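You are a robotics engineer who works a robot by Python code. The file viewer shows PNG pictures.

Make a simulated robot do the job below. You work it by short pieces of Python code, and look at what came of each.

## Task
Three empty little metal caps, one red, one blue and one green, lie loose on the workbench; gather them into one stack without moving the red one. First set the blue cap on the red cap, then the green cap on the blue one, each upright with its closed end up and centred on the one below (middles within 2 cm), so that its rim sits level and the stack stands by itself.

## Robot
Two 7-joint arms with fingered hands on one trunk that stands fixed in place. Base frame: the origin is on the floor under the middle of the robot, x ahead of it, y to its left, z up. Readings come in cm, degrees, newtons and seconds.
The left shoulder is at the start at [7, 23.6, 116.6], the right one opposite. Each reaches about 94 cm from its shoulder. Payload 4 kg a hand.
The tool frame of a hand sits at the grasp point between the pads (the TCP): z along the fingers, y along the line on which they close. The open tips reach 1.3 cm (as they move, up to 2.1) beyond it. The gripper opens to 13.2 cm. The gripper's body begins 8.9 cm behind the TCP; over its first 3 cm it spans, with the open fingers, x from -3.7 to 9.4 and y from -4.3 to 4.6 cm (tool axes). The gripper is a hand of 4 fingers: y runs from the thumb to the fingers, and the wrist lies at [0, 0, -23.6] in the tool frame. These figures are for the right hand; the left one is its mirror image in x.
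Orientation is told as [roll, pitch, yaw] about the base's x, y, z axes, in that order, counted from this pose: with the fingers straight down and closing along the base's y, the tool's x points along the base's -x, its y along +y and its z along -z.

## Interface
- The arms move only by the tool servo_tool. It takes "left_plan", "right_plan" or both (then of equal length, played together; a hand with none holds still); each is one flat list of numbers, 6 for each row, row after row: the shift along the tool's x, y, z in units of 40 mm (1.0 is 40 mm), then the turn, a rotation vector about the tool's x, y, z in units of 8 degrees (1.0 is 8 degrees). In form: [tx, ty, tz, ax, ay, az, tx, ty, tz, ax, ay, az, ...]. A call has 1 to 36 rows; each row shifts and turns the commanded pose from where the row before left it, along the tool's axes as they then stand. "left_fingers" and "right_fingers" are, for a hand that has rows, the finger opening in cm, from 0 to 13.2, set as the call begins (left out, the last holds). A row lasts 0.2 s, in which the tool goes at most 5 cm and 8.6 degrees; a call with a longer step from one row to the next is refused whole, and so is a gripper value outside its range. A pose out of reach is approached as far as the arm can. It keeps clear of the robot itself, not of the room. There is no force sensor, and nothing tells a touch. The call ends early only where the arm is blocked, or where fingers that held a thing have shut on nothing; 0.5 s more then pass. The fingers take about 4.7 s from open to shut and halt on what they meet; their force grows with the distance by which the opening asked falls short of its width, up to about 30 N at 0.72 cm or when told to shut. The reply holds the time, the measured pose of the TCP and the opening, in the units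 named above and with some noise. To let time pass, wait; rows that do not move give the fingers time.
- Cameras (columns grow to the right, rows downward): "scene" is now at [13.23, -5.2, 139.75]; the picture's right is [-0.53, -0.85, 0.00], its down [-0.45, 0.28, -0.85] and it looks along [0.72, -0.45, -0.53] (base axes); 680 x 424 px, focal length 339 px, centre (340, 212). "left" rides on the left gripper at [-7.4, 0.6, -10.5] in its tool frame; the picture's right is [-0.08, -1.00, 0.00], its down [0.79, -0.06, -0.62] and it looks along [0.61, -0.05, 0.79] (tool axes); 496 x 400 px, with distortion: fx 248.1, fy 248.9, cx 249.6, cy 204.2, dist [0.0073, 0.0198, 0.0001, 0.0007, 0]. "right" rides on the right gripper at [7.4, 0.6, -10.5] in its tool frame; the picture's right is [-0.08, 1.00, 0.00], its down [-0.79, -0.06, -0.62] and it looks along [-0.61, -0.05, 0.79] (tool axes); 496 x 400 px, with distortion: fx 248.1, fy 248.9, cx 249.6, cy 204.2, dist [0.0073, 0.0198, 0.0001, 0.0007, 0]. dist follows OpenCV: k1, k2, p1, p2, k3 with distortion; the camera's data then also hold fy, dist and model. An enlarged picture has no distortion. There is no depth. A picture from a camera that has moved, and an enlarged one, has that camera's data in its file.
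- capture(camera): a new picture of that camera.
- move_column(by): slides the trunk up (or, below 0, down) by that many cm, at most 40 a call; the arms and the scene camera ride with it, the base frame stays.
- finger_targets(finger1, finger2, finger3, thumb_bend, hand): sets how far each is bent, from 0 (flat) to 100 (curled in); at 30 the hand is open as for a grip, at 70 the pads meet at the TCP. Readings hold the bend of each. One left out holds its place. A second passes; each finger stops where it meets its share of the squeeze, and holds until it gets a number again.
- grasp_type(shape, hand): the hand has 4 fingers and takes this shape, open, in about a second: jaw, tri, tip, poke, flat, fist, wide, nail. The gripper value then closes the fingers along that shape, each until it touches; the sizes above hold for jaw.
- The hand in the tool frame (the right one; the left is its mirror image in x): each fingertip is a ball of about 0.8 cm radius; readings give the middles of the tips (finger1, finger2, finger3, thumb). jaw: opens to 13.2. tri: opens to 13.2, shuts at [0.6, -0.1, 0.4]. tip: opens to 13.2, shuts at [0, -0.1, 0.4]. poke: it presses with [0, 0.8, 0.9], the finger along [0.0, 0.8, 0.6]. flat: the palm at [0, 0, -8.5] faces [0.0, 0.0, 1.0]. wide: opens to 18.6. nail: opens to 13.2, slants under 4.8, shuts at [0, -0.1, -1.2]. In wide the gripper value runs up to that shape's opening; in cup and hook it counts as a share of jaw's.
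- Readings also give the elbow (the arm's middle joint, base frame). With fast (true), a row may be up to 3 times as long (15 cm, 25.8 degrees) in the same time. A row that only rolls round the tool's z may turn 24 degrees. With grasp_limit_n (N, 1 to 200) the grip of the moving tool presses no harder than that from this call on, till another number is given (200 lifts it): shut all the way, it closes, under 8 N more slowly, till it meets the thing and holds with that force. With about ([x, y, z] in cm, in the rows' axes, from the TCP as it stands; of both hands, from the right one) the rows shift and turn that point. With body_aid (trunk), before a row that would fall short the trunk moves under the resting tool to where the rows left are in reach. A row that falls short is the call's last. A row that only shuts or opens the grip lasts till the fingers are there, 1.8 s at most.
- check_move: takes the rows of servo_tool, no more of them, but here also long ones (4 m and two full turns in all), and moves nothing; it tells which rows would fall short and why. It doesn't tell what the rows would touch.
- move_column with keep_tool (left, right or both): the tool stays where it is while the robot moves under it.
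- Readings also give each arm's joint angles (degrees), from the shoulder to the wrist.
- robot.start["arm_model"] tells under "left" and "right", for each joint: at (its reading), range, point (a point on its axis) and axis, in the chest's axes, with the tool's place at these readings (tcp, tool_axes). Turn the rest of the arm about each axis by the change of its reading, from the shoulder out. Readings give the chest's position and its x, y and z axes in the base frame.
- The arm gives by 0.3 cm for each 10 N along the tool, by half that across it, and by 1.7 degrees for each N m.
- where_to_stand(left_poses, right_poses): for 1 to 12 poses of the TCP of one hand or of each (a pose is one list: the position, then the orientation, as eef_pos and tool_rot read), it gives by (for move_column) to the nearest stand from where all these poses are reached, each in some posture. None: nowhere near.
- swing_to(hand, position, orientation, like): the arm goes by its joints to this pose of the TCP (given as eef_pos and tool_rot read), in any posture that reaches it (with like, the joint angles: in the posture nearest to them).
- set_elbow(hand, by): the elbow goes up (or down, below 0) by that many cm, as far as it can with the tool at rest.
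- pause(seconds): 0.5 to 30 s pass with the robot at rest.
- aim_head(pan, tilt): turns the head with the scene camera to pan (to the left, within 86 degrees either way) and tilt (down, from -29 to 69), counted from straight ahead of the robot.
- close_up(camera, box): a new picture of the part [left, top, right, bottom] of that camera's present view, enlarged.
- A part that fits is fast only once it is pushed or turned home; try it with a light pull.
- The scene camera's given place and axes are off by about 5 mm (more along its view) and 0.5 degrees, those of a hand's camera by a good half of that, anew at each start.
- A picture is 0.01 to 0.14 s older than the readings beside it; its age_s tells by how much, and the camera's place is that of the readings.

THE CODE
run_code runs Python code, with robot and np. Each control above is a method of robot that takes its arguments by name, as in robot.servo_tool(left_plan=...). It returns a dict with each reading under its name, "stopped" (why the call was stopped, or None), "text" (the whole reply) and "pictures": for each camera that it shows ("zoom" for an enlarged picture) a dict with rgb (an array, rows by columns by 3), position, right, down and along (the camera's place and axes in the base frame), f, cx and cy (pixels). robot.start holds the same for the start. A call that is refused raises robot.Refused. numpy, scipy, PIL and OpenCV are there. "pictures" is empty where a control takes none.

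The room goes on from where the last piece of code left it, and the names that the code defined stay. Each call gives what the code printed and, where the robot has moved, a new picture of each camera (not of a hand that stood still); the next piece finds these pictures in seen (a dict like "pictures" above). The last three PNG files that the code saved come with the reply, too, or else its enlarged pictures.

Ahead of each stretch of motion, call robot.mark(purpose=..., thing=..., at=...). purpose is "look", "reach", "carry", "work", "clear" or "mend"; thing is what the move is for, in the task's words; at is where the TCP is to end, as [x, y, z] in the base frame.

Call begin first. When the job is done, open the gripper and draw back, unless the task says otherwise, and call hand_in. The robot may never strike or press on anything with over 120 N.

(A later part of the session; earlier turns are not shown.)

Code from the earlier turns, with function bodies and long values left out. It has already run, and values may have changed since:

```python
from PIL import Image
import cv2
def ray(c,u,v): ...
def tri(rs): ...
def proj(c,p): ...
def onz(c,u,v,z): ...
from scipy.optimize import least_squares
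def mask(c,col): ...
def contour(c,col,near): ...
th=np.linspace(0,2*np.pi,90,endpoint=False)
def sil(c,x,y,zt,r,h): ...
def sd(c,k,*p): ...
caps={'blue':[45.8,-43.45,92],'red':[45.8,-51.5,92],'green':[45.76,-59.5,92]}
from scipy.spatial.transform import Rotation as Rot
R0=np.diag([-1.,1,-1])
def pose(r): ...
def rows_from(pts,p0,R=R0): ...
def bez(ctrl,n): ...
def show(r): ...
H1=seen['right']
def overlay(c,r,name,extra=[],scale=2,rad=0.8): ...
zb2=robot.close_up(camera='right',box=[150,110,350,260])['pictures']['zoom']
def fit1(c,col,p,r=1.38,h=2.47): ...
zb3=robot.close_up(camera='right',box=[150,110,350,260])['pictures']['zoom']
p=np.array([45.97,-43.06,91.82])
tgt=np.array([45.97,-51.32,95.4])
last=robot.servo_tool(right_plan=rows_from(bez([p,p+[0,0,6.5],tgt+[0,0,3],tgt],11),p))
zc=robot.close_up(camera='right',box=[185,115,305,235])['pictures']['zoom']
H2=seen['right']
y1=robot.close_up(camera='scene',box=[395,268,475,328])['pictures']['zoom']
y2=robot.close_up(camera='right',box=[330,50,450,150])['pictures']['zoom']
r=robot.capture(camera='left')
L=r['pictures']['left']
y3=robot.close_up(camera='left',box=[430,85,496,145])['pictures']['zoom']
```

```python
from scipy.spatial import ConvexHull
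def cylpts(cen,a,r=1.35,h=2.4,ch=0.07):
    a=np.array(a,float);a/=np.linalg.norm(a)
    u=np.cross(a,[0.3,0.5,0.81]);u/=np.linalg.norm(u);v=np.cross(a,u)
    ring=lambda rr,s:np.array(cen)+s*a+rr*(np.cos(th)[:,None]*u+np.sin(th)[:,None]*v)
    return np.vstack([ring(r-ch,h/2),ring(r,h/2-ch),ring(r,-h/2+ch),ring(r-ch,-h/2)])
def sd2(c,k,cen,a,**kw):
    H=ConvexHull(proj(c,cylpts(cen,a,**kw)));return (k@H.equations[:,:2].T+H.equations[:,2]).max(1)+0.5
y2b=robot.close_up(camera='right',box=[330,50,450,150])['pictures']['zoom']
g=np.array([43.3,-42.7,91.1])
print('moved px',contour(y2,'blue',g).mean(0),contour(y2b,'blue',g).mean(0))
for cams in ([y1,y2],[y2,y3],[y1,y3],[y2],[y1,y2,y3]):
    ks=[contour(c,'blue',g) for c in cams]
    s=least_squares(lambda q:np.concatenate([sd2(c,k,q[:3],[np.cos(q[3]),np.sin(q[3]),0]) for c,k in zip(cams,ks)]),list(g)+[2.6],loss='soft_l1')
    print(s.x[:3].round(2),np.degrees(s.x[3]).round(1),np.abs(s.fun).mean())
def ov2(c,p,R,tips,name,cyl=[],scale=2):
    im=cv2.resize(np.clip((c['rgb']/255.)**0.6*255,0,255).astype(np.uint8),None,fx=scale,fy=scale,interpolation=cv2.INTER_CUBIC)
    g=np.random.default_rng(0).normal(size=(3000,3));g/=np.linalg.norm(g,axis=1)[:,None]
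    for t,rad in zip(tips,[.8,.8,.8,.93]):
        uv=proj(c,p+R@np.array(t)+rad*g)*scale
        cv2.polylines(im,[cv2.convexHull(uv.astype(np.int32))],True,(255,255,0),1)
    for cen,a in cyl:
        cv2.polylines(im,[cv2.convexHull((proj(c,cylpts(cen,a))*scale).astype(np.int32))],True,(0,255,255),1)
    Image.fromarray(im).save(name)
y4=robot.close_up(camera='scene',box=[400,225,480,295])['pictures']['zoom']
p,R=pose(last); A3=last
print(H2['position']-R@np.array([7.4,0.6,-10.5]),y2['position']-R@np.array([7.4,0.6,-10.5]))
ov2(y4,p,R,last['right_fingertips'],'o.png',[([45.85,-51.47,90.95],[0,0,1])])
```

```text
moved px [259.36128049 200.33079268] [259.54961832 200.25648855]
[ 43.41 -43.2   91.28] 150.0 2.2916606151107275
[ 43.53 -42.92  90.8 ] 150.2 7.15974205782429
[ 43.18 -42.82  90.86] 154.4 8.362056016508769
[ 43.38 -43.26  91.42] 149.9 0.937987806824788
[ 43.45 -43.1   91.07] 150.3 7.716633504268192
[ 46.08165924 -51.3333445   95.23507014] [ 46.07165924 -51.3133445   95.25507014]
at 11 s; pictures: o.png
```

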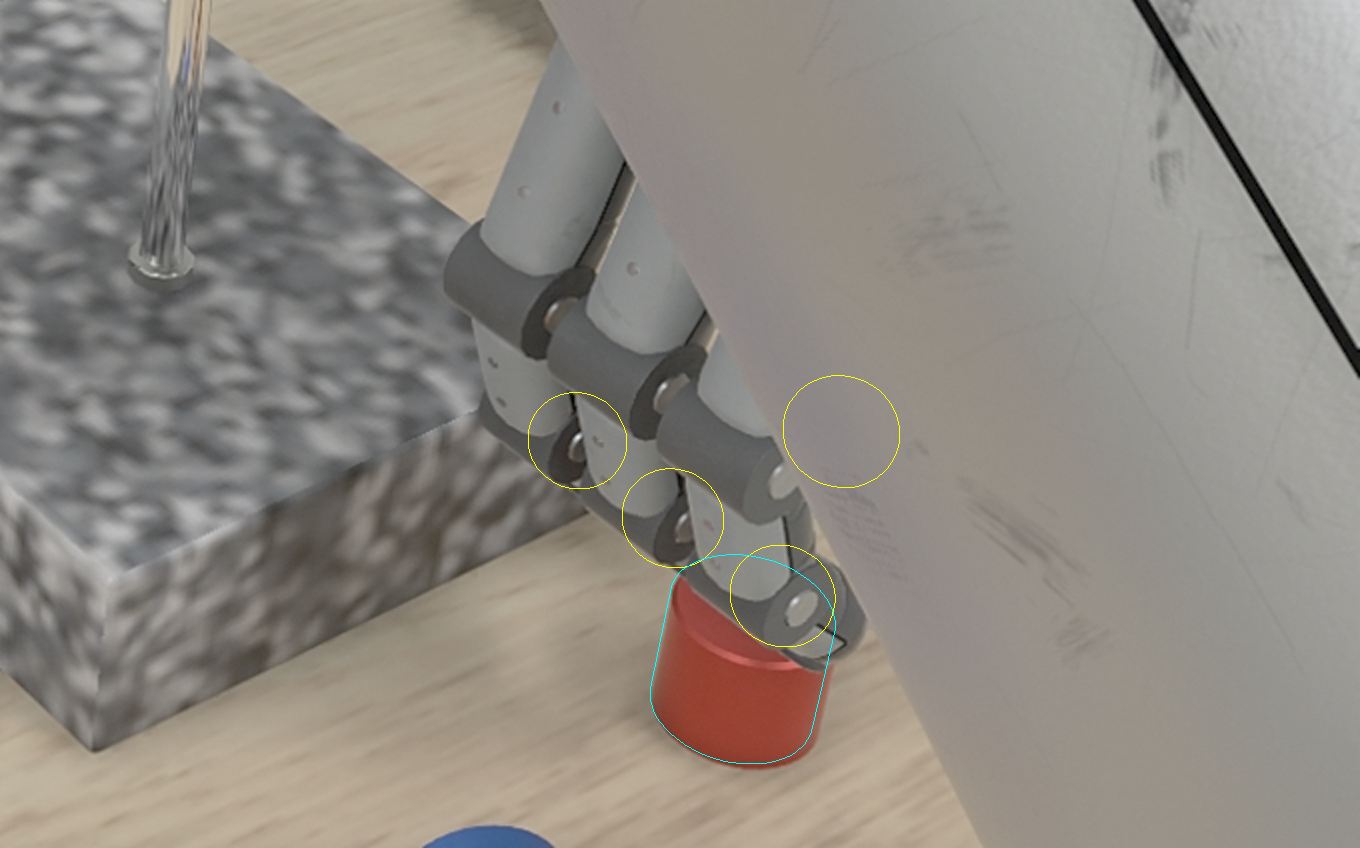

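```python
from scipy.ndimage import map_coordinates,gaussian_filter
def arc(c,cen,rad,a0,a1,n=25,w=0.25):
    gim=gaussian_filter(c['rgb'][...,0].astype(float),0.8);out=[]
    for a in np.radians(np.linspace(a0,a1,n)):
        rr=np.linspace(rad*(1-w),rad*(1+w),120)
        v=map_coordinates(gim,[cen[1]+rr*np.sin(a),cen[0]+rr*np.cos(a)],order=3)
        i=np.argmax(np.gradient(v));out.append([cen[0]+rr[i]*np.cos(a),cen[1]+rr[i]*np.sin(a)])
    return np.array(out)
def sphere_dir(c,k):
    D=np.array([ray(c,u+.5,v+.5)[1] for u,v in k])
    def f(q):
        d=ray(c,q[0],q[1])[1];return (np.arccos(D@d)-q[2])*c['f']
    A=np.c_[2*k,np.ones(len(k))];s=np.linalg.lstsq(A,(k**2).sum(1),rcond=None)[0]
    s=least_squares(f,[s[0],s[1],0.06],loss='soft_l1',x_scale=[1,1,1e-3]);return s.x,np.abs(s.fun).mean()
arcs={'zb2':(zb2,[((410,85),44,130,235),((400,186),38,130,235),((393,268),35,130,230),((62,211),42,-70,55)]),
      'zc':(zc,[((360,90),60,130,235),((360,226),53,130,235),((360,334),49,150,215),((122,242),58,-70,50)])}
ims=[];ARC={}
for n,(c,L_) in arcs.items():
    im=cv2.resize(np.clip((c['rgb']/255.)**0.6*255,0,255).astype(np.uint8),None,fx=2,fy=2,interpolation=cv2.INTER_CUBIC)
    for i,a in enumerate(L_):
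        k=arc(c,*a);ARC[n,i]=k;q,e=sphere_dir(c,k)
        d=R.T@ray(c,q[0],q[1])[1];o=np.array([7.4,.6,-10.5]);t=([2.28,0,-2.28,0][i]-7.4)/d[0];t2=([.5,.5,.5,.38][i]+10.5)/d[2]
        print(n,i,q.round(4),round(e,2),(o+t*d).round(2),(o+t2*d).round(2),'rad',round(np.sin(q[2])*t2,3))
        for u in k: cv2.circle(im,tuple((u*2+.5).astype(int)),1,(255,0,0),-1)
        cv2.circle(im,(int(q[0]*2),int(q[1]*2)),int(q[2]*c['f']*2),(255,255,0),1)
    Image.fromarray(im).save(n+'.png')
```

```text
zb2 0 [4.062254e+02 8.442720e+01 6.070000e-02] 0.13 [2.28 3.26 0.75] [2.39 3.21 0.5 ] rad 0.75
zb2 1 [3.981714e+02 1.868531e+02 5.670000e-02] 0.15 [0.   3.26 0.65] [0.1  3.22 0.5 ] rad 0.763
zb2 2 [3.909743e+02 2.695279e+02 5.120000e-02] 0.13 [-2.28  3.25  0.6 ] [-2.2   3.22  0.5 ] rad 0.759
zb2 3 [5.671260e+01 2.141028e+02 7.150000e-02] 0.35 [ 0.   -4.13  0.44] [ 0.04 -4.1   0.38] rad 0.997
zc 0 [3.526233e+02 8.998790e+01 6.310000e-02] 0.28 [2.28 1.49 0.71] [2.38 1.47 0.5 ] rad 0.765
zc 1 [3.540144e+02 2.244621e+02 5.830000e-02] 0.22 [0.   1.48 0.61] [0.08 1.48 0.5 ] rad 0.772
zc 2 [-3.3177366e+03 -2.1700450e+02  1.4166000e+00] 2.45 [ -2.28 203.71 -64.46] [  9.37 -40.8    0.5 ] rad 42.375
zc 3 [1.212057e+02 2.446949e+02 7.120000e-02] 0.39 [ 0.   -2.31  0.45] [ 0.05 -2.29  0.38] rad 0.956
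at 11 s; pictures: zb2.png, zc.png
```

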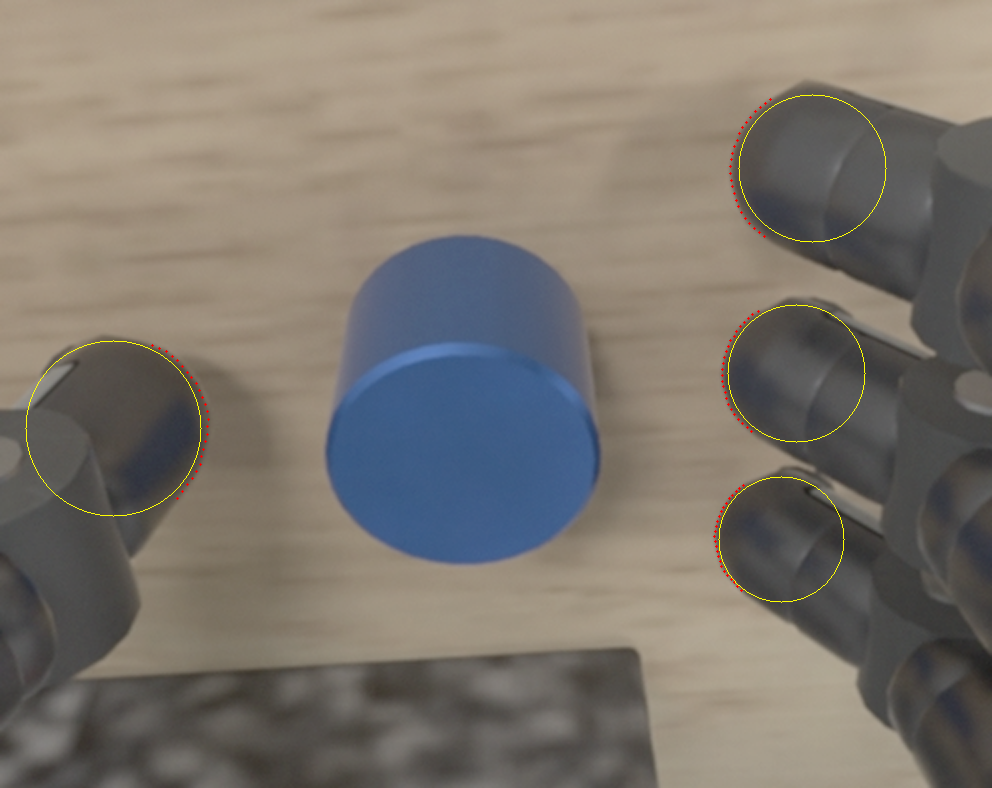

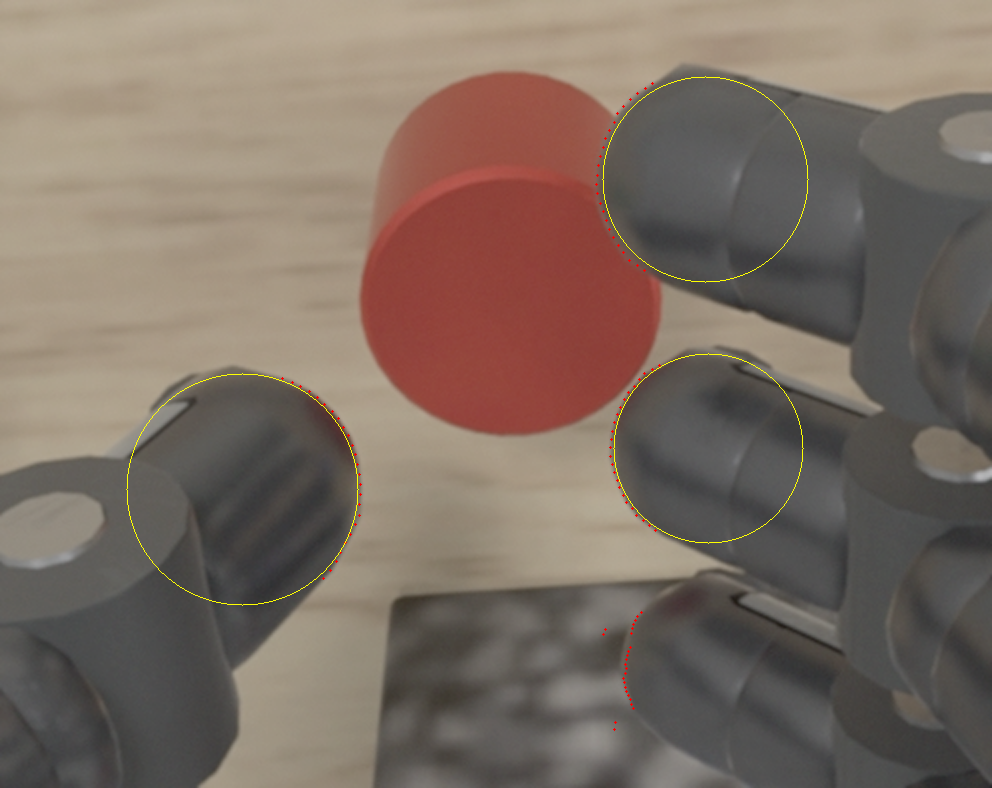

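```python
CO=np.array([-0.13,0.32,0.1])   # hand camera offset in tool axes
def fixcam(c,R):
    c=dict(c);c['position']=c['position']+R@CO;return c
for c,uvs in ((H1,[(10,53),(250,34),(470,8)]),(H2,[(10,48),(250,31),(470,3)])):
    print([onz(fixcam(c,R0),u,v,89.8).round(1) for u,v in uvs])
print('edge left cam',onz(L,20,109,89.8),onz(L,480,146,89.8))
AM=robot.start['arm_model']['right']
def fk(q,chest=np.array([0.4,-0.23,116.5])):
    Rm=np.eye(3);t=np.zeros(3);pts=[]
    for i in range(7):
        a=np.array(AM['axis'][i]);pt=np.array(AM['point'][i])
        pts.append(Rm@pt+t)
        Ri=Rot.from_rotvec(a/np.linalg.norm(a)*np.radians(q[i]-AM['at'][i])).as_matrix()
        t=t+Rm@(pt-Ri@pt);Rm=Rm@Ri
    return Rm@np.array(AM['tcp'])+t+chest,Rm@np.array(AM['tool_axes']).T,np.array(pts)+chest
print(fk(last['right_joint angles'])[0],last['right_eef_pos'])
def Rtilt(adeg,theta,roll=0):
    a=np.array([np.cos(np.radians(adeg)),np.sin(np.radians(adeg)),0]);Zv=np.array([0,0,1.]);t=np.radians(theta)
    z=-np.cos(t)*Zv-np.sin(t)*a;x=np.sin(t)*Zv-np.cos(t)*a
    return np.stack([x,np.cross(z,x),z],1)@Rot.from_euler('z',roll,degrees=True).as_matrix()
def rpy(R): return [float(v) for v in Rot.from_matrix(R@R0).as_euler('xyz',degrees=True)]
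def rows6(poses,p,R):
    out=[]
    for q,Q in poses:
        out+=list(R.T@(np.array(q)-p)/4)+list(np.degrees(Rot.from_matrix(R.T@Q).as_rotvec())/8);p=np.array(q,float);R=Q
    return [float(v) for v in out]
def slerp(Ra,Rb,u): return Ra@Rot.from_rotvec(u*Rot.from_matrix(Ra.T@Rb).as_rotvec()).as_matrix()
Rg=Rtilt(150,76);pg=np.array([43.3,-42.8,91.0]);print(Rg.round(2),rpy(Rg))
Rp=Rtilt(130,-14)
print(robot.where_to_stand(right_poses=[list(pg)+rpy(Rg),[46,-51.2,94.2]+rpy(Rp),[46,-59.2,91.8]+rpy(Rtilt(130,0))])['text'])
p,R=pose(last)
n=24
pp=bez([p,p+[-3,0,9],pg+[-3,0,12],pg+[0,0,5]],n)
poses=[(pp[i],slerp(R,Rg,np.clip((i-1)/21,0,1))) for i in range(n)]+[(pg,Rg)]
print(robot.check_move(right_plan=rows6(poses,p,R))['text'])
```

```text
[array([ 39.6, -57.5,  89.8]), array([ 39.6, -42.5,  89.8]), array([ 39.6, -29.9,  89.8])]
[array([ 39.8, -63.2,  89.8]), array([ 39.8, -50.5,  89.8]), array([ 39.7, -39.8,  89.8])]
edge left cam [39.60663041 27.20685369 89.8       ] [ 39.30444565 -48.20614869  89.8       ]
[ 45.97926032 -51.10527996  95.68286039] [46.18, -51.25, 95.26]
[[ 0.21 -0.5   0.84]
 [-0.12 -0.87 -0.49]
 [ 0.97  0.   -0.24]] [0.0, 76.0, 150.0]
by: 10.0
right hand would fall short: row 8, 10, 11, 12, 13, 14, 15, 16, 17, 18, 19, 20, 21, 22, 23, 25 (row 8: the arm would meet the robot's body; short by 0.5 cm and 4.0 degrees; the last pose is in reach with the trunk moved by 5.0 cm; with body_aid the robot looks for a place from which the rows are in reach)
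right fingertips at the last pose, as now bent (base frame): [[43.2, -44.9, 93.1], [42.8, -44.7, 90.8], [42.3, -44.4, 88.6], [44.5, -41.3, 90.9]]
at 11 s; pictures: scene
```

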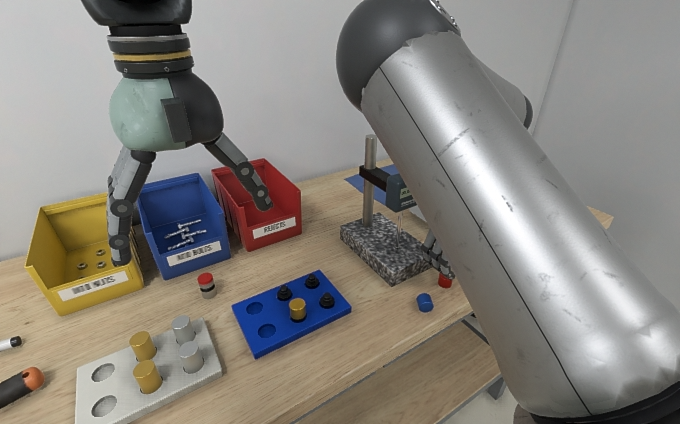

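```python
lo,hi=np.array(AM['range']).T
CH=np.array([0.4,-0.23,116.5])
def ik(p,R,q0,dz=0,w=0.002):
    def f(q):
        pp,RR,_=fk(q,CH+[0,0,dz])
        return np.r_[pp-p,np.degrees(Rot.from_matrix(RR.T@R).as_rotvec())*0.5,w*(q-q0)]
    s=least_squares(f,np.clip(q0,lo+1,hi-1),bounds=(lo,hi));return s.x,np.linalg.norm(s.fun[:6])
rng=np.random.default_rng(1)
qn=np.array(last['right_joint angles'])
for dz in (0,10,18,26):
    print('dz',dz)
    sols=[]
    for k in range(30):
        q,e=ik(pg,Rg,rng.uniform(lo,hi),dz)
        if e<0.05: sols.append(q)
    sols.sort(key=lambda q:q[0]);prev=None
    for q in sols:
        if prev is None or np.abs(q-prev).max()>10:
            pts=fk(q,CH+[0,0,dz])[2];print('  ',q.round(0),'elbow',pts[3].round(0),'wrist',pts[5].round(0));prev=q
```

```text
dz 0
dz 10
   [-38.  22.  -7. 130.  46. -23. 100.] elbow [-10. -36.  99.] wrist [ 23. -31.  97.]
   [-37.  -3.  11. 131.  19. -20.  92.] elbow [-11. -22.  97.] wrist [ 23. -31.  97.]
   [-33. -15.  20. 131.   6. -19.  88.] elbow [ -9. -16.  97.] wrist [ 23. -31.  97.]
   [-31.  44. -27. 129.  70. -28. 106.] elbow [ -4. -47. 103.] wrist [ 23. -31.  97.]
   [-30. -23.  27. 131.  -3. -19.  86.] elbow [ -6. -11.  97.] wrist [ 23. -31.  97.]
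   [-19.  54. -45. 128.  84. -32. 108.] elbow [  2. -51. 105.] wrist [ 23. -31.  97.]
   [  63.   67. -116.  129.  -72. -115.  -74.] elbow [ 21. -54. 118.] wrist [ 23. -31.  97.]
   [  85.   -6.  147.  129.   69. -115. -113.] elbow [ 41. -22. 121.] wrist [ 23. -31.  97.]
   [  86.   58. -147.  130.  -52. -112.  -78.] elbow [ 27. -52. 123.] wrist [ 23. -31.  97.]
   [153. 132. 147. 128.  75. -30. 107.] elbow [ -2. -48. 104.] wrist [ 23. -31.  97.]
dz 18
   [-36.  19.  -8. 116.  43. -13. 106.] elbow [-10. -34. 106.] wrist [ 23. -31.  97.]
   [-31.  34. -23. 115.  59. -18. 113.] elbow [ -6. -42. 108.] wrist [ 23. -31.  97.]
   [-31. -17.  23. 118.   3.  -7.  89.] elbow [ -8. -15. 104.] wrist [ 23. -31.  97.]
   [-31.  34. -24. 115.  60. -18. 113.] elbow [ -6. -42. 108.] wrist [ 23. -31.  97.]
   [-19.  48. -45. 113.  77. -26. 119.] elbow [  1. -48. 110.] wrist [ 23. -31.  97.]
   [-11.  52. -58. 112.  84. -30. 121.] elbow [  4. -49. 111.] wrist [ 23. -31.  97.]
   [  62.   54. -128.  114.  -67. -115.  -64.] elbow [ 26. -50. 123.] wrist [ 23. -31.  97.]
   [  74.   48. -147.  116.  -47. -111.  -72.] elbow [ 30. -48. 125.] wrist [ 23. -31.  97.]
   [154. 139. 147. 114.  68. -22. 116.] elbow [ -3. -45. 109.] wrist [ 23. -31.  97.]
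   [160. 133. 135. 113.  76. -26. 119.] elbow [  1. -48. 110.] wrist [ 23. -31.  97.]
dz 26
   [-24. -20.  31. 102.  -5.   4.  85.] elbow [ -4. -13. 111.] wrist [ 23. -31.  97.]
   [ -2.  47. -71.  93.  84. -30. 135.] elbow [  7. -47. 117.] wrist [ 23. -31.  97.]
   [  57.   41. -135.   97.  -64. -111.  -55.] elbow [ 29. -45. 126.] wrist [ 23. -31.  97.]
   [  61.   39. -142.   98.  -52. -108.  -61.] elbow [ 31. -44. 127.] wrist [ 23. -31.  97.]
   [168. 137. 125.  94.  76. -24. 132.] elbow [  3. -45. 116.] wrist [ 23. -31.  97.]
at 11 s; pictures: none, as the robot has not moved
```

```python
from scipy.optimize import minimize
def best(p,R,q0,dz):
    q,e=ik(p,R,q0,dz)
    def eq(x):
        pp,RR,_=fk(x[:7],CH+[0,0,dz]);return np.r_[pp-p,np.degrees(Rot.from_matrix(RR.T@R).as_rotvec())]
    s=minimize(lambda x:-x[7],np.r_[q,0],constraints=[{'type':'eq','fun':eq},{'type':'ineq','fun':lambda x:np.r_[x[:7]-lo-x[7],hi-x[:7]-x[7]]}],method='SLSQP')
    return s.x
for thd in (62,66,70,73):
    for dz in (5,10,15,20,27):
        x=best(pg,Rtilt(150,thd),np.array([85,-6,140,125,69,-105,-113.]),dz)
        pts=fk(x[:7],CH+[0,0,dz])[2]
        print(thd,dz,x.round(0),pts[3].round(0))
```

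```text
62 5 [  97.  -11.  134.  143.   83.  -89. -118.    1.] [ 42. -19. 124.]
62 10 [  93.   -3.  143.  135.   80.  -94. -124.    4.] [ 42. -24. 126.]
62 15 [  86.    2.  148.  126.   85.  -98. -133.   -1.] [ 41. -26. 126.]
62 20 [  78.    6.  154.  116.   91. -100. -143.   -7.] [ 40. -29. 127.]
62 27 [  66.   15.  166.   97.  103.  -99. -166.  -19.] [ 36. -33. 127.]
66 5 [  93.  -15.  132.  142.   82.  -96. -111.    2.] [ 41. -17. 121.]
66 10 [  89.   -7.  142.  134.   79. -101. -118.    5.] [ 42. -21. 124.]
66 15 [  82.   -3.  147.  124.   84. -104. -127.    0.] [ 41. -24. 124.]
66 20 [  75.    2.  151.  114.   88. -107. -136.   -4.] [ 40. -26. 125.]
66 27 [  64.    9.  160.   96.   97. -107. -154.  -13.] [ 37. -30. 126.]
70 5 [  89.  -16.  133.  140.   80. -103. -109.    4.] [ 41. -16. 119.]
70 10 [  86.   -9.  142.  132.   79. -107. -116.    5.] [ 41. -20. 122.]
70 15 [  79.   -5.  146.  122.   83. -111. -124.    1.] [ 41. -22. 122.]
70 20 [  72.   -1.  150.  111.   87. -113. -132.   -3.] [ 39. -24. 123.]
70 27 [  62.    5.  157.   93.   94. -113. -148.  -10.] [ 36. -28. 125.]
73 5 [  88.  -16.  135.  139.   79. -108. -108.    5.] [ 41. -16. 118.]
73 10 [  85.   -9.  143.  130.   75. -111. -114.    4.] [ 41. -20. 121.]
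73 15 [  77.   -6.  146.  120.   80. -114. -122.    1.] [ 40. -22. 122.]
73 20 [  70.   -3.  149.  109.   86. -117. -131.   -2.] [ 39. -23. 122.]
73 27 [  60.    4.  156.   91.   93. -117. -146.   -9.] [ 36. -27. 124.]
at 11 s; pictures: none, as the robot has not moved
```

```python
robot.mark(purpose='mend',thing='blue cap',at=[46.1,-51.3,103.3])
last=robot.move_column(by=8); show(last)
p,R=pose(last)
def Rlean(adeg,theta,yaw):
    a=np.radians(adeg);ax=np.array([-np.sin(a),np.cos(a),0])
    return Rot.from_rotvec(ax*np.radians(theta)).as_matrix()@Rot.from_euler('z',yaw,degrees=True).as_matrix()@R0
Rg=Rtilt(150,70);print(np.abs(Rlean(150,70,150)-Rg).max())
def ss(u): u=np.clip(u,0,1);return u*u*(3-2*u)
def trap(u,a=0.15):
    u=np.clip(u,0,1);v=1/(1-a)
    return np.where(u<a,v*u*u/(2*a),np.where(u>1-a,1-v*(1-u)**2/(2*a),v*(u-a/2)))
n=28;U=np.arange(1,n+1)/n
pp=bez([p,p+[-5,0,0],pg+[0,-3,12],pg+[0,0,5]],n)
poses=[(pp[i],Rlean(150,70*trap((u-0.35)/0.65),150*trap(u/0.85))) for i,u in enumerate(U)]+[(pg+[0,0,2.5],Rg),(pg,Rg)]
rw=np.array(rows6(poses,p,R)).reshape(-1,6);print(np.linalg.norm(rw[:,3:],axis=1).max()*8)
print(robot.check_move(right_plan=rows6(poses,p,R))['text'])
```

```text
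stopped None
time 12.1
right_eef_pos [46.12, -51.37, 103.16]
right_tool_rot [0.2, 0.1, 0.0]
right_gripper_width 2.11
right_bend [64.0, 64.0, 64.0, 64.0]
right_fingertips [[2.25, 1.82, 0.44], [-0.06, 1.86, 0.49], [-2.28, 1.8, 0.45], [0.01, -2.01, 0.32]]
right_joint angles [126.2, -2.4, 114.8, 101.3, 60.3, 31.0, 80.9]
right_elbow [36.09, -24.86, 144.44]
chest position [0.54, -0.31, 124.73]
5.551115123125783e-17
8.684713327631785
right hand would fall short: row 20, 21, 22, 23, 24, 25, 26, 27, 28, 29, 30 (row 20: the arm would meet the robot's body; short by 0.3 cm and 4.0 degrees; another posture of the arm reaches the last pose; with body_aid the robot looks for a place from which the rows are in reach)
right fingertips at the last pose, as now bent (base frame): [[43.5, -44.9, 93.0], [42.8, -44.5, 90.9], [42.1, -44.2, 88.7], [44.5, -41.2, 90.9]]
at 12 s; pictures: scene, right, left
```

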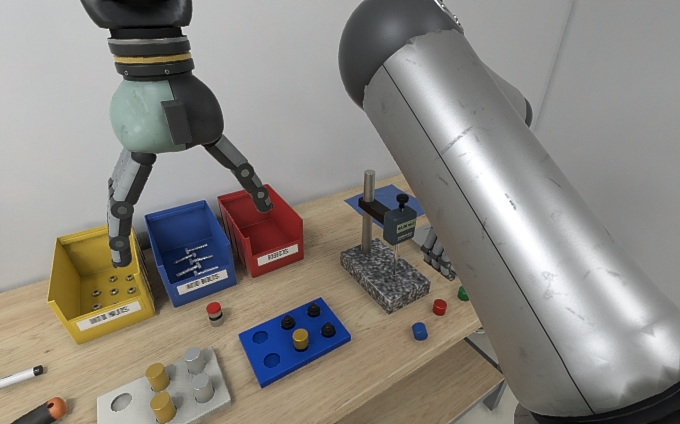

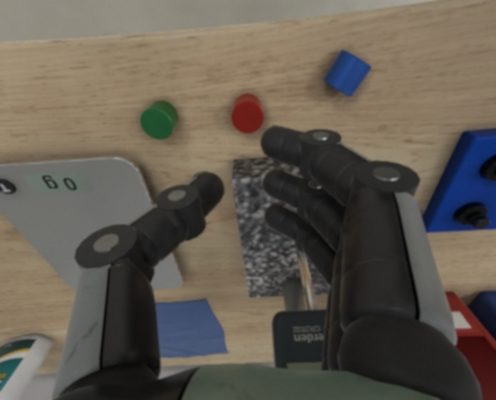

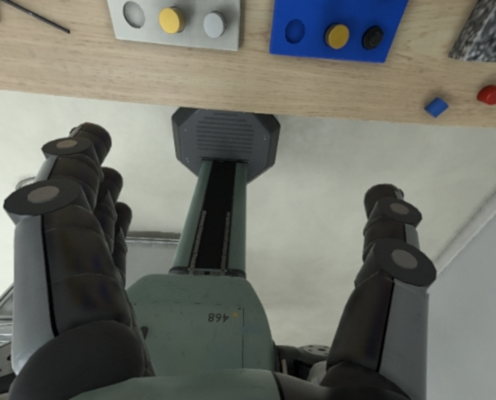

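```python
qn=np.array(last['right_joint angles']);DZ=8.1
def track(poses,q,dz=DZ,pr=2):
    out=[]
    for i,(pp_,RR) in enumerate(poses):
        q,e=ik(pp_,RR,q,dz,w=0.01);pts=fk(q,CH+[0,0,dz])[2];out.append(q)
        if pr and i%pr==pr-1: print(i+1,q.round(0),round(e,2),'elb',pts[3].round(0),'wr',pts[5].round(0))
    return out
track(poses,qn)
def chk(poses,p=None,R=None):
    if p is None: p,R=pose(last)
    t=robot.check_move(right_plan=rows6(poses,p,R))['text'];return t.split('\n')[0]
p1=np.array([42,-52,99.])
for name,ps in {
 'yaw,lean180,then low':[(p1,Rlean(180,0,75)),(p1,Rlean(180,0,150))]+[(p1,Rlean(180,t,170)) for t in (20,40,50,60,70)]+[(p1+(pg+[0,0,5]-p1)*u,Rlean(180-30*u,70,170-20*u)) for u in (.25,.5,.75,1)]+[(pg,Rg)],
 'low lean':[(p1,Rlean(180,0,75)),(pg+[0,0,5],Rlean(180,0,150))]+[(pg+[0,0,4],Rlean(150,t,150)) for t in (20,30,40,50,55,60,65,70)]+[(pg,Rg)],
 'lean right':[(p1,Rlean(270,20,60)),(p1,Rlean(250,45,120))]+[(p1,Rlean(a,70,150)) for a in (240,220,200,180)]+[(p1+(pg+[0,0,5]-p1)*u,Rlean(180-30*u,70,150)) for u in (.25,.5,.75,1)]+[(pg,Rg)],
 }.items():
    print(name,chk(ps))
```

```text
2 [125.  -2. 115. 101.  61.  30.  77.] 0.0 elb [ 36. -25. 144.] wr [ 46. -51. 127.]
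4 [124.  -3. 113. 102.  63.  29.  65.] 0.0 elb [ 37. -25. 143.] wr [ 45. -51. 127.]
6 [123.  -4. 110. 103.  65.  28.  49.] 0.0 elb [ 37. -24. 143.] wr [ 45. -51. 127.]
8 [121.  -5. 108. 105.  67.  26.  34.] 0.0 elb [ 37. -23. 142.] wr [ 44. -51. 127.]
10 [120.  -8. 107. 108.  69.  25.  19.] 0.0 elb [ 38. -22. 141.] wr [ 43. -50. 126.]
12 [119. -12. 105. 114.  69.  18.   2.] 0.0 elb [ 38. -19. 141.] wr [ 41. -47. 126.]
14 [117. -17. 105. 124.  67.   6. -17.] 0.01 elb [ 38. -16. 140.] wr [ 38. -44. 124.]
16 [116. -22. 105. 132.  66.  -7. -35.] 0.0 elb [ 38. -14. 138.] wr [ 35. -41. 122.]
18 [118. -23. 113. 139.  60. -22. -53.] 0.01 elb [ 37. -13. 139.] wr [ 33. -39. 120.]
20 [117. -23. 120. 144.  55. -39. -68.] 0.0 elb [ 37. -12. 138.] wr [ 30. -36. 116.]
22 [113. -23. 127. 144.  46. -56. -72.] 1.38 elb [ 38. -12. 136.] wr [ 29. -35. 112.]
24 [ 109.    4.  139.  144.   84.  -78. -137.] 1.25 elb [ 40. -28. 134.] wr [ 26. -34. 108.]
26 [  92.  -18.  127.  144.   83.  -94. -108.] 0.14 elb [ 41. -15. 124.] wr [ 25. -32. 105.]
28 [  90.  -19.  129.  143.   82. -100. -106.] 0.0 elb [ 41. -14. 123.] wr [ 24. -32. 104.]
30 [  85.  -14.  136.  135.   84. -107. -114.] 0.01 elb [ 41. -17. 119.] wr [ 24. -32.  99.]
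yaw,lean180,then low right hand would fall short: row 8, 9, 10, 11, 12 (row 8: joint 5, 7 at its end (1 is at the shoulder); short by 2.5 cm and 7.0 degrees; another posture of the arm reaches the last pose; with body_aid the robot looks for a place from which the rows are in reach)
low lean right hand would fall short: row 6, 7, 8, 9, 10, 11 (row 6: the arm would meet the robot's body; short by 0.0 cm and 9.0 degrees; another posture of the arm reaches the last pose; with body_aid the robot looks for a place from which the rows are in reach)
lean right right hand would fall short: row 8, 9, 10, 11 (row 8: joint 5, 7 at its end (1 is at the shoulder); short by 2.3 cm and 8.0 degrees; another posture of the arm reaches the last pose; with body_aid the robot looks for a place from which the rows are in reach)
at 12 s; pictures: scene
```

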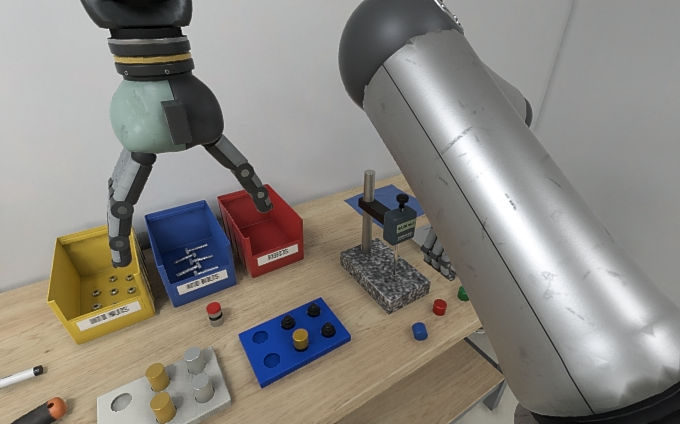

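```python
Rg=Rtilt(150,78)
def jpath(qa,qb,dz=DZ,n=11):
    pa=fk(qa,CH+[0,0,dz])[0];pb=fk(qb,CH+[0,0,dz])[0]
    for u in np.linspace(0,1,n):
        pp_,RR,pts=fk(qa+u*(qb-qa),CH+[0,0,dz])
        t=np.clip((pp_-pa)@(pb-pa)/((pb-pa)@(pb-pa)),0,1)
        print(round(u,2),'tcp',pp_.round(0),'dev',np.linalg.norm(pp_-pa-t*(pb-pa)).round(0),'z',RR[:,2].round(1),'elb',pts[3].round(0),'wr',pts[5].round(0))
for seed in ([-35,20,-8,120,44,-15,105.],[155,135,140,115,70,-25,115.],[75,55,-135,125,-55,-110,-70.]):
    x=best(pg+[-3,0,7],Rg,np.array(seed),DZ);print(x.round(0), best(pg,Rg,np.array(seed),DZ).round(0))
    jpath(qn,x[:7])
print('placing postures')
for P_,R_ in (([46,-51.2,95],Rtilt(130,-5)),([46,-59.2,91.8],Rtilt(130,0))):
    sols=[]
    for k in range(40):
        q,e=ik(np.array(P_),R_,rng.uniform(lo,hi),DZ)
        if e<0.05: sols.append(q)
    sols.sort(key=lambda q:q[0]);prev=None
    for q in sols:
        if prev is None or np.abs(q-prev).max()>10:
            pts=fk(q,CH+[0,0,DZ])[2];print('  ',q.round(0),'elbow',pts[3].round(0),'wrist',pts[5].round(0));prev=q
    print()
```

```text
[-33.  53. -31. 146.  86. -30.  94.  -2.] [-31.  44. -26. 131.  71. -27. 104.  13.]
0.0 tcp [ 46. -51. 104.] dev 0.0 z [ 0. -0. -1.] elb [ 36. -25. 144.] wr [ 46. -51. 127.]
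0.1 tcp [ 33. -60.  99.] dev 17.0 z [-0.2 -0.1 -1. ] elb [ 40. -29. 136.] wr [ 37. -58. 122.]
0.2 tcp [ 19. -67. 101.] dev 31.0 z [-0.4 -0.3 -0.9] elb [ 41. -32. 128.] wr [ 29. -61. 122.]
0.3 tcp [  9. -72. 109.] dev 43.0 z [-0.6 -0.4 -0.7] elb [ 40. -35. 119.] wr [ 23. -62. 125.]
0.4 tcp [  5. -73. 121.] dev 50.0 z [-0.7 -0.6 -0.4] elb [ 36. -38. 112.] wr [ 22. -60. 130.]
0.5 tcp [  8. -73. 133.] dev 52.0 z [-0.7 -0.7  0. ] elb [ 31. -40. 106.] wr [ 25. -56. 132.]
0.6 tcp [ 18. -69. 140.] dev 49.0 z [-0.5 -0.8  0.4] elb [ 24. -43. 101.] wr [ 29. -50. 131.]
0.7 tcp [ 30. -64. 140.] dev 41.0 z [-0.1 -0.8  0.6] elb [ 17. -45.  99.] wr [ 32. -45. 126.]
0.8 tcp [ 41. -57. 131.] dev 28.0 z [ 0.4 -0.8  0.6] elb [ 10. -47.  99.] wr [ 33. -39. 118.]
0.9 tcp [ 46. -50. 115.] dev 12.0 z [ 0.7 -0.6  0.3] elb [  3. -49. 101.] wr [ 28. -35. 109.]
1.0 tcp [ 40. -43.  98.] dev 0.0 z [ 0.8 -0.5 -0.2] elb [ -2. -50. 105.] wr [ 20. -31. 103.]
[148. 127. 149. 146.  86. -30.  94.  -2.] [155. 129. 143. 130.  80. -29. 105.   4.]
0.0 tcp [ 46. -51. 104.] dev 0.0 z [ 0. -0. -1.] elb [ 36. -25. 144.] wr [ 46. -51. 127.]
0.1 tcp [ 43. -50.  99.] dev 3.0 z [ 0.1  0.2 -1. ] elb [ 34. -33. 144.] wr [ 40. -55. 122.]
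0.2 tcp [ 42. -48.  96.] dev 5.0 z [ 0.3  0.4 -0.9] elb [ 32. -40. 144.] wr [ 34. -57. 116.]
0.3 tcp [ 41. -45.  94.] dev 5.0 z [ 0.5  0.5 -0.7] elb [ 28. -46. 141.] wr [ 29. -56. 111.]
0.4 tcp [ 42. -43.  94.] dev 4.0 z [ 0.7  0.5 -0.5] elb [ 23. -51. 138.] wr [ 25. -54. 107.]
0.5 tcp [ 42. -41.  95.] dev 4.0 z [ 0.9  0.4 -0.4] elb [ 18. -55. 134.] wr [ 22. -50. 103.]
0.6 tcp [ 43. -41.  96.] dev 4.0 z [ 1.   0.2 -0.2] elb [ 13. -58. 128.] wr [ 20. -46. 101.]
0.7 tcp [ 43. -41.  97.] dev 4.0 z [ 1.   0.  -0.1] elb [  8. -58. 123.] wr [ 20. -41. 100.]
0.8 tcp [ 43. -42.  98.] dev 3.0 z [ 1.  -0.2 -0.1] elb [  4. -57. 117.] wr [ 20. -37. 100.]
0.9 tcp [ 42. -42.  98.] dev 1.0 z [ 0.9 -0.4 -0.1] elb [  0. -55. 110.] wr [ 20. -34. 101.]
1.0 tcp [ 40. -43.  98.] dev 0.0 z [ 0.8 -0.5 -0.2] elb [ -2. -51. 105.] wr [ 20. -31. 103.]
[   3.   76.  -39.  146.  -86. -116.  -86.   -2.] [  87.   61. -146.  132.  -52. -114.  -80.    1.]
0.0 tcp [ 46. -51. 104.] dev 0.0 z [ 0. -0. -1.] elb [ 36. -25. 144.] wr [ 46. -51. 127.]
0.1 tcp [ 32. -71. 103.] dev 24.0 z [-0.1 -0.4 -0.9] elb [ 39. -30. 138.] wr [ 35. -61. 125.]
0.2 tcp [ 14. -83. 116.] dev 47.0 z [-0.4 -0.7 -0.5] elb [ 39. -35. 132.] wr [ 23. -66. 128.]
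0.3 tcp [  4. -84. 138.] dev 64.0 z [-0.5 -0.8  0.1] elb [ 38. -39. 126.] wr [ 16. -64. 136.]
0.4 tcp [  9. -75. 160.] dev 72.0 z [-0.3 -0.7  0.7] elb [ 36. -43. 120.] wr [ 15. -59. 145.]
0.5 tcp [ 27. -61. 170.] dev 69.0 z [ 0.2 -0.5  0.9] elb [ 32. -46. 116.] wr [ 21. -50. 149.]
0.6 tcp [ 47. -49. 162.] dev 58.0 z [ 0.7 -0.3  0.6] elb [ 28. -49. 112.] wr [ 30. -41. 147.]
0.7 tcp [ 58. -42. 142.] dev 41.0 z [ 0.9 -0.4  0.2] elb [ 23. -51. 111.] wr [ 37. -34. 137.]
0.8 tcp [ 58. -41. 121.] dev 24.0 z [ 0.9 -0.5 -0.1] elb [ 18. -54. 111.] wr [ 38. -30. 123.]
0.9 tcp [ 51. -43. 106.] dev 10.0 z [ 0.8 -0.6 -0.2] elb [ 14. -55. 112.] wr [ 31. -29. 110.]
1.0 tcp [ 40. -43.  98.] dev 0.0 z [ 0.8 -0.5 -0.2] elb [ 10. -57. 114.] wr [ 20. -31. 103.]
placing postures
   [ -61.  108.   54.   90.  -84.   14. -114.] elbow [ 20. -56. 130.] wrist [ 47. -53. 119.]
   [-36. 147. -18. 100. -15.  38. -84.] elbow [ 26. -43. 146.] wrist [ 47. -53. 119.]
   [ -35.  126.    6.   96.  -53.   30. -102.] elbow [ 22. -51. 140.] wrist [ 47. -53. 119.]
   [-34. 134.  -4.  98. -40.  34. -96.] elbow [ 23. -49. 143.] wrist [ 47. -53. 119.]
   [ 119.   72. -126.   90.  -84.   14. -114.] elbow [ 20. -56. 130.] wrist [ 47. -53. 119.]
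   [121.   6. 125.  96.  52.  30. -51.] elbow [ 37. -30. 141.] wrist [ 47. -53. 119.]
   [126.  10. 132.  98.  41.  34. -56.] elbow [ 36. -32. 143.] wrist [ 47. -53. 119.]
   [ 133.   67. -147.   92.  -75.   20. -111.] elbow [ 20. -55. 133.] wrist [ 47. -53. 119.]
   [137.  20. 147. 100.  14.  38. -69.] elbow [ 31. -37. 146.] wrist [ 47. -53. 119.]

   [ -66.  105.   55.   81.  -80.    8. -126.] elbow [ 18. -57. 128.] wrist [ 46. -59. 115.]
   [-45. 147. -28.  92.  -1.  35. -83.] elbow [ 29. -44. 143.] wrist [ 46. -59. 115.]
   [-40. 138. -18.  91. -21.  34. -94.] elbow [ 25. -48. 142.] wrist [ 46. -59. 115.]
   [ -39.  120.    6.   87.  -54.   24. -113.] elbow [ 21. -54. 136.] wrist [ 46. -59. 115.]
   [ -38.  131.  -10.   90.  -34.   31. -102.] elbow [ 23. -50. 140.] wrist [ 46. -59. 115.]
   [ 93.   8.  96.  80.  84.   4. -38.] elbow [ 41. -32. 126.] wrist [ 46. -59. 115.]
   [ 101.   77. -108.   80.  -84.    4. -127.] elbow [ 18. -57. 126.] wrist [ 46. -59. 115.]
   [108.  12. 116.  85.  62.  20. -48.] elbow [ 39. -33. 134.] wrist [ 46. -59. 115.]
   [ 118.   75. -130.   81.  -78.    9. -125.] elbow [ 18. -56. 128.] wrist [ 46. -59. 115.]
   [ 129.   71. -147.   83.  -72.   14. -122.] elbow [ 19. -56. 131.] wrist [ 46. -59. 115.]
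   [132.  28. 146.  92.  10.  35. -77.] elbow [ 31. -42. 143.] wrist [ 46. -59. 115.]
at 12 s; pictures: none, as the robot has not moved
```

```python
seed=np.array([155,135,140,115,70,-25,115.])
for dz in (8.1,14,20,26):
    for thd in (72,78):
        print(dz,thd,best(pg+[0,0,5],Rtilt(150,thd),seed,dz).round(0),best(pg,Rtilt(150,thd),seed,dz).round(0))
Rg=Rtilt(150,76)
qb=best(pg+[0,0,3.5],Rg,seed,DZ)[:7];print(qb)
n=26;poses=[]
p,R=pose(last)
for i in range(n):
    u=(i+1)/n;pp_,RR,_=fk(qn+u*(qb-qn),CH+[0,0,DZ]);RR=Rot.from_matrix(RR).as_matrix()
    pp_[2]=max(pp_[2],94.5+ (1-u)*8.7);poses.append((pp_,RR))
poses+=[(pg,Rg)]
print(chk(poses))
```

```text
8.1 72 [156. 126. 148. 142.  85. -42.  94.  -1.] [156. 126. 144. 134.  81. -38. 104.   3.]
8.1 78 [155. 127. 146. 139.  83. -33.  97.   1.] [155. 129. 143. 130.  80. -29. 105.   4.]
14 72 [156. 126. 143. 132.  80. -37. 106.   4.] [158. 129. 140. 123.  77. -34. 113.   7.]
14 78 [155. 130. 143. 129.  80. -28. 107.   4.] [157. 132. 140. 119.  77. -25. 114.   7.]
20 72 [158. 129. 139. 121.  76. -33. 115.   8.] [160. 133. 137. 112.  72. -29. 121.  10.]
20 78 [157. 133. 140. 117.  77. -24. 115.   7.] [160. 137. 137. 107.  74. -21. 121.  10.]
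26 72 [160. 134. 137. 110.  71. -28. 122.  10.] [162. 139. 136.  99.  68. -24. 128.   8.]
26 78 [160. 137. 136. 105.  74. -20. 123.  10.] [164. 141. 133.  93.  73. -17. 130.   6.]
[155.17964322 127.03393925 145.70865074 137.55128559  82.70865074
 -34.83736577  98.97920032]
every row is in reach
at 12 s; pictures: scene
```

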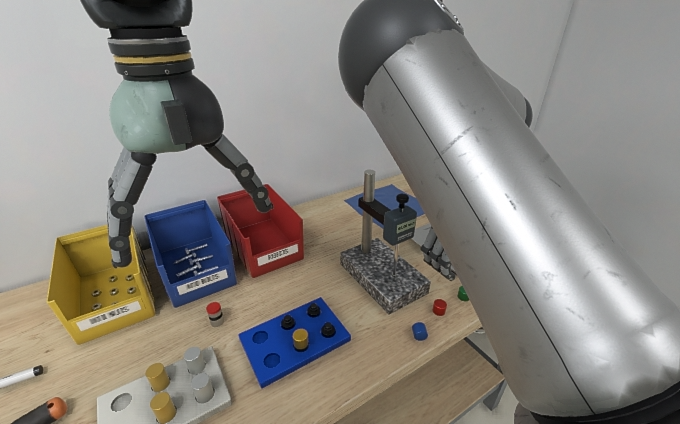

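```python
TZ=89.8
def handballs(w,tri=True):
    B=[];t=w/2+0.8
    def seg(a,b,r,n=5):
        for u in np.linspace(0,1,n): B.append(list(np.array(a)+u*(np.array(b)-np.array(a)))+[r])
    for x in ((2.28,0) if tri else (2.28,0,-2.28)):
        seg([x,t,.5],[x,t+1.7,-.7],.9);seg([x,t+1.7,-.7],[x,t+2.6,-3.6],1.);seg([x,t+2.6,-3.6],[x,3.5,-8.5],1.1)
    if tri: seg([-2.28,10.3,-1.3],[-2.28,3.5,-8.5],1.,8)
    seg([0,-t-.2,.35],[0,-t-1,-2],1.);seg([0,-t-1,-2],[0,-t-2.5,-5],1.25);seg([0,-t-2.5,-5],[0,-3.5,-9],1.3)
    for x in (-3.7,3,9.4):
        for y in (-4.3,0,4.6):
            for z in (-8.9,-12): B.append([x,y,z,0])
    seg([0,0,-13],[0,0,-24],5)
    return np.array(B)
boxes={'table':([39.5,-100,TZ-4],[100,60,TZ]),'granite':([50.8,-53.4,TZ],[70,-41.2,93.7]),'gauge':([54.5,-50.7,104],[70,-44,116]),'scale':([49.2,-80,TZ],[70,-63.2,91.5]),'red':([44.6,-52.6,TZ],[47.4,-49.8,92.2]),'green':([44.6,-60.6,TZ],[47.4,-57.8,92.2])}
def clear(poses,ws,tri=True,bx=None):
    out={}
    for i,(pp_,RR) in enumerate(poses):
        B=handballs(ws[i] if hasattr(ws,'__len__') else ws,tri);W=pp_+B[:,:3]@RR.T
        for k,(a,b) in (bx or boxes).items():
            dd=np.maximum(np.array(a)-W,W-np.array(b));d=np.linalg.norm(np.maximum(dd,0),axis=1)+np.minimum(dd.max(1),0)-B[:,3]
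            if k not in out or d.min()<out[k][0]: out[k]=(round(float(d.min()),2),i+1,B[d.argmin(),:3].round(1).tolist())
    return out
def oripath(qa,qb,U,dz): return [Rot.from_matrix(fk(qa+u*(qb-qa),CH+[0,0,dz])[1]).as_matrix() for u in U]
Rp=Rtilt(60,-10);pP=np.array([46,-51.2,96.])
qc,_=ik(pP,Rp,qn,DZ);print(qc.round(0))
there=poses[1:26:2]+[(pg,Rg)]
U=np.arange(1,15)/14
back=[(pg+[0,0,2],Rg)]+list(zip(bez([pg+[0,0,2],pg+[3,0,7],pP+[0,0,3],pP],14),oripath(qb,qc,U,DZ)))
print(chk(there+back+[(pP-[0,0,2],Rp)]))
print(clear(there,5.5));print(clear(back,2.7))
```

```text
[115.   6. 115.  97.  70.  19.  20.]
every row is in reach
{'table': (0.12, 14, [0.0, -3.8, 0.4]), 'granite': (4.25, 11, [0.0, -3.8, 0.4]), 'gauge': (5.33, 4, [-2.3, 10.3, -1.3]), 'scale': (13.19, 1, [0.0, -3.8, 0.4]), 'red': (3.24, 14, [2.3, 3.6, 0.5]), 'green': (7.77, 12, [-2.3, 10.3, -1.3])}
{'table': (0.22, 4, [0.0, -4.6, -5.0]), 'granite': (2.36, 15, [0.0, -2.4, 0.4]), 'gauge': (3.82, 15, [-3.7, -4.3, -8.9]), 'scale': (9.95, 13, [0.0, -3.5, -2.8]), 'red': (2.27, 14, [2.3, 2.2, 0.5]), 'green': (5.18, 13, [0.0, -2.4, 0.4])}
at 12 s; pictures: scene
```

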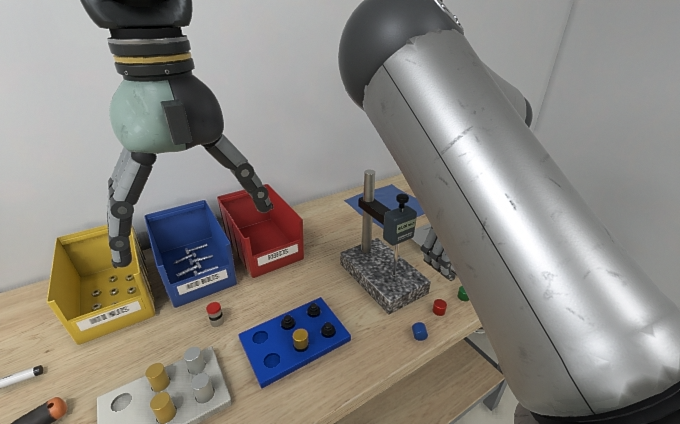

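```python
pg=np.array([42.86,-42.58,91.0]);pre=pg+[0,0,2.8]
p,R=pose(last)
n=24;U=trap(np.arange(1,n+1)/n,0.2)
Rs=oripath(qn,qb,U,DZ);Rs[-1]=Rg
pp=bez([p,p+[-4,3,-1],pre+[0,0,5],pre],n)
poses=list(zip(pp,Rs))
rw=np.array(rows6(poses,p,R)).reshape(-1,6);mx=np.linalg.norm(rw[:,3:],axis=1).max()*8
c=chk(poses);cl=clear(poses,np.maximum(5.5,13.2-0.5*np.arange(n)));print(mx,c,cl)
if mx<8.6 and c.startswith('every') and min(v[0] for v in cl.values())>1.5:
    robot.mark(purpose='mend',thing='blue cap',at=list(pg))
    last=robot.grasp_type(shape='tri',hand='right');show(last)
    last=robot.servo_tool(right_plan=rows6(poses,p,R),right_fingers=5.0);show(last)
```

```text
11.062102039242603 every row is in reach {'table': (1.98, 18, [0.0, -6.0, -5.0]), 'granite': (5.02, 24, [0.0, -3.8, 0.4]), 'gauge': (3.63, 1, [0.0, 0.0, -13.0]), 'scale': (11.35, 3, [0.0, -7.1, 0.4]), 'red': (4.3, 24, [0.0, 3.6, 0.5]), 'green': (6.97, 6, [0.0, -6.4, 0.4])}
at 12 s; pictures: scene
```

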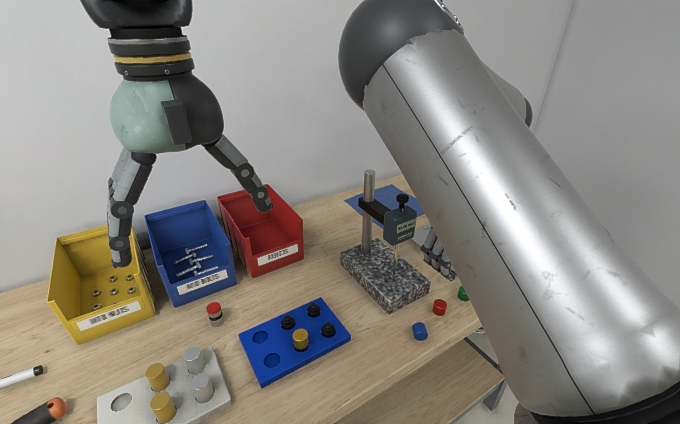

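```python
n=31;U=trap(np.arange(1,n+1)/n,0.15)
Rs=oripath(qn,qb,U,DZ);Rs[-1]=Rg
pp=bez([p,p+[-4,3,-1],pre+[0,0,5],pre],n)
poses=list(zip(pp,Rs))
rw=np.array(rows6(poses,p,R)).reshape(-1,6);mx=np.linalg.norm(rw[:,3:],axis=1).max()*8
c=chk(poses+[(pg,Rg)]);cl=clear(poses,np.maximum(5.5,13.2-0.5*np.arange(n)));print(mx,c,cl)
if mx<8.6 and c.startswith('every') and min(v[0] for v in cl.values())>1.5:
    robot.mark(purpose='mend',thing='blue cap',at=list(pg))
    last=robot.grasp_type(shape='tri',hand='right');show(last)
    last=robot.servo_tool(right_plan=rows6(poses,p,R),right_fingers=5.0);show(last)
```

```text
8.06705772456835 every row is in reach {'table': (1.76, 23, [0.0, -6.0, -5.0]), 'granite': (5.02, 31, [0.0, -3.8, 0.4]), 'gauge': (3.58, 1, [0.0, 0.0, -13.0]), 'scale': (11.36, 4, [0.0, -6.8, 0.4]), 'red': (4.3, 31, [0.0, 3.6, 0.5]), 'green': (7.15, 8, [0.0, -5.8, 0.4])}
stopped None
time 13.0
right_eef_pos [46.23, -51.29, 103.23]
right_tool_rot [0.2, 0.1, 0.0]
right_gripper_width 13.12
right_bend [32.0, 33.0, 11.0, 33.0]
right_fingertips [[2.38, 7.01, 0.69], [-0.02, 6.88, 0.71], [-2.35, 9.37, -0.57], [-0.03, -7.24, 0.49]]
right_joint angles [126.3, -2.4, 114.8, 101.4, 60.3, 31.1, 80.9]
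right_elbow [35.87, -24.83, 144.27]
chest position [0.51, -0.3, 124.74]
stopped None
time 19.7
right_eef_pos [42.78, -42.5, 93.79]
right_tool_rot [-0.4, 76.1, 149.5]
right_gripper_width 5.0
right_bend [55.0, 55.0, 1.0, 55.0]
right_fingertips [[2.3, 3.29, 0.51], [-0.01, 3.32, 0.56], [-2.26, 10.22, -1.21], [0.06, -3.47, 0.35]]
right_joint angles [153.7, 129.3, 146.5, 137.9, 82.1, -32.6, 97.6]
right_elbow [-0.83, -49.54, 102.34]
chest position [0.24, -0.32, 124.37]
at 20 s; pictures: scene, right
```

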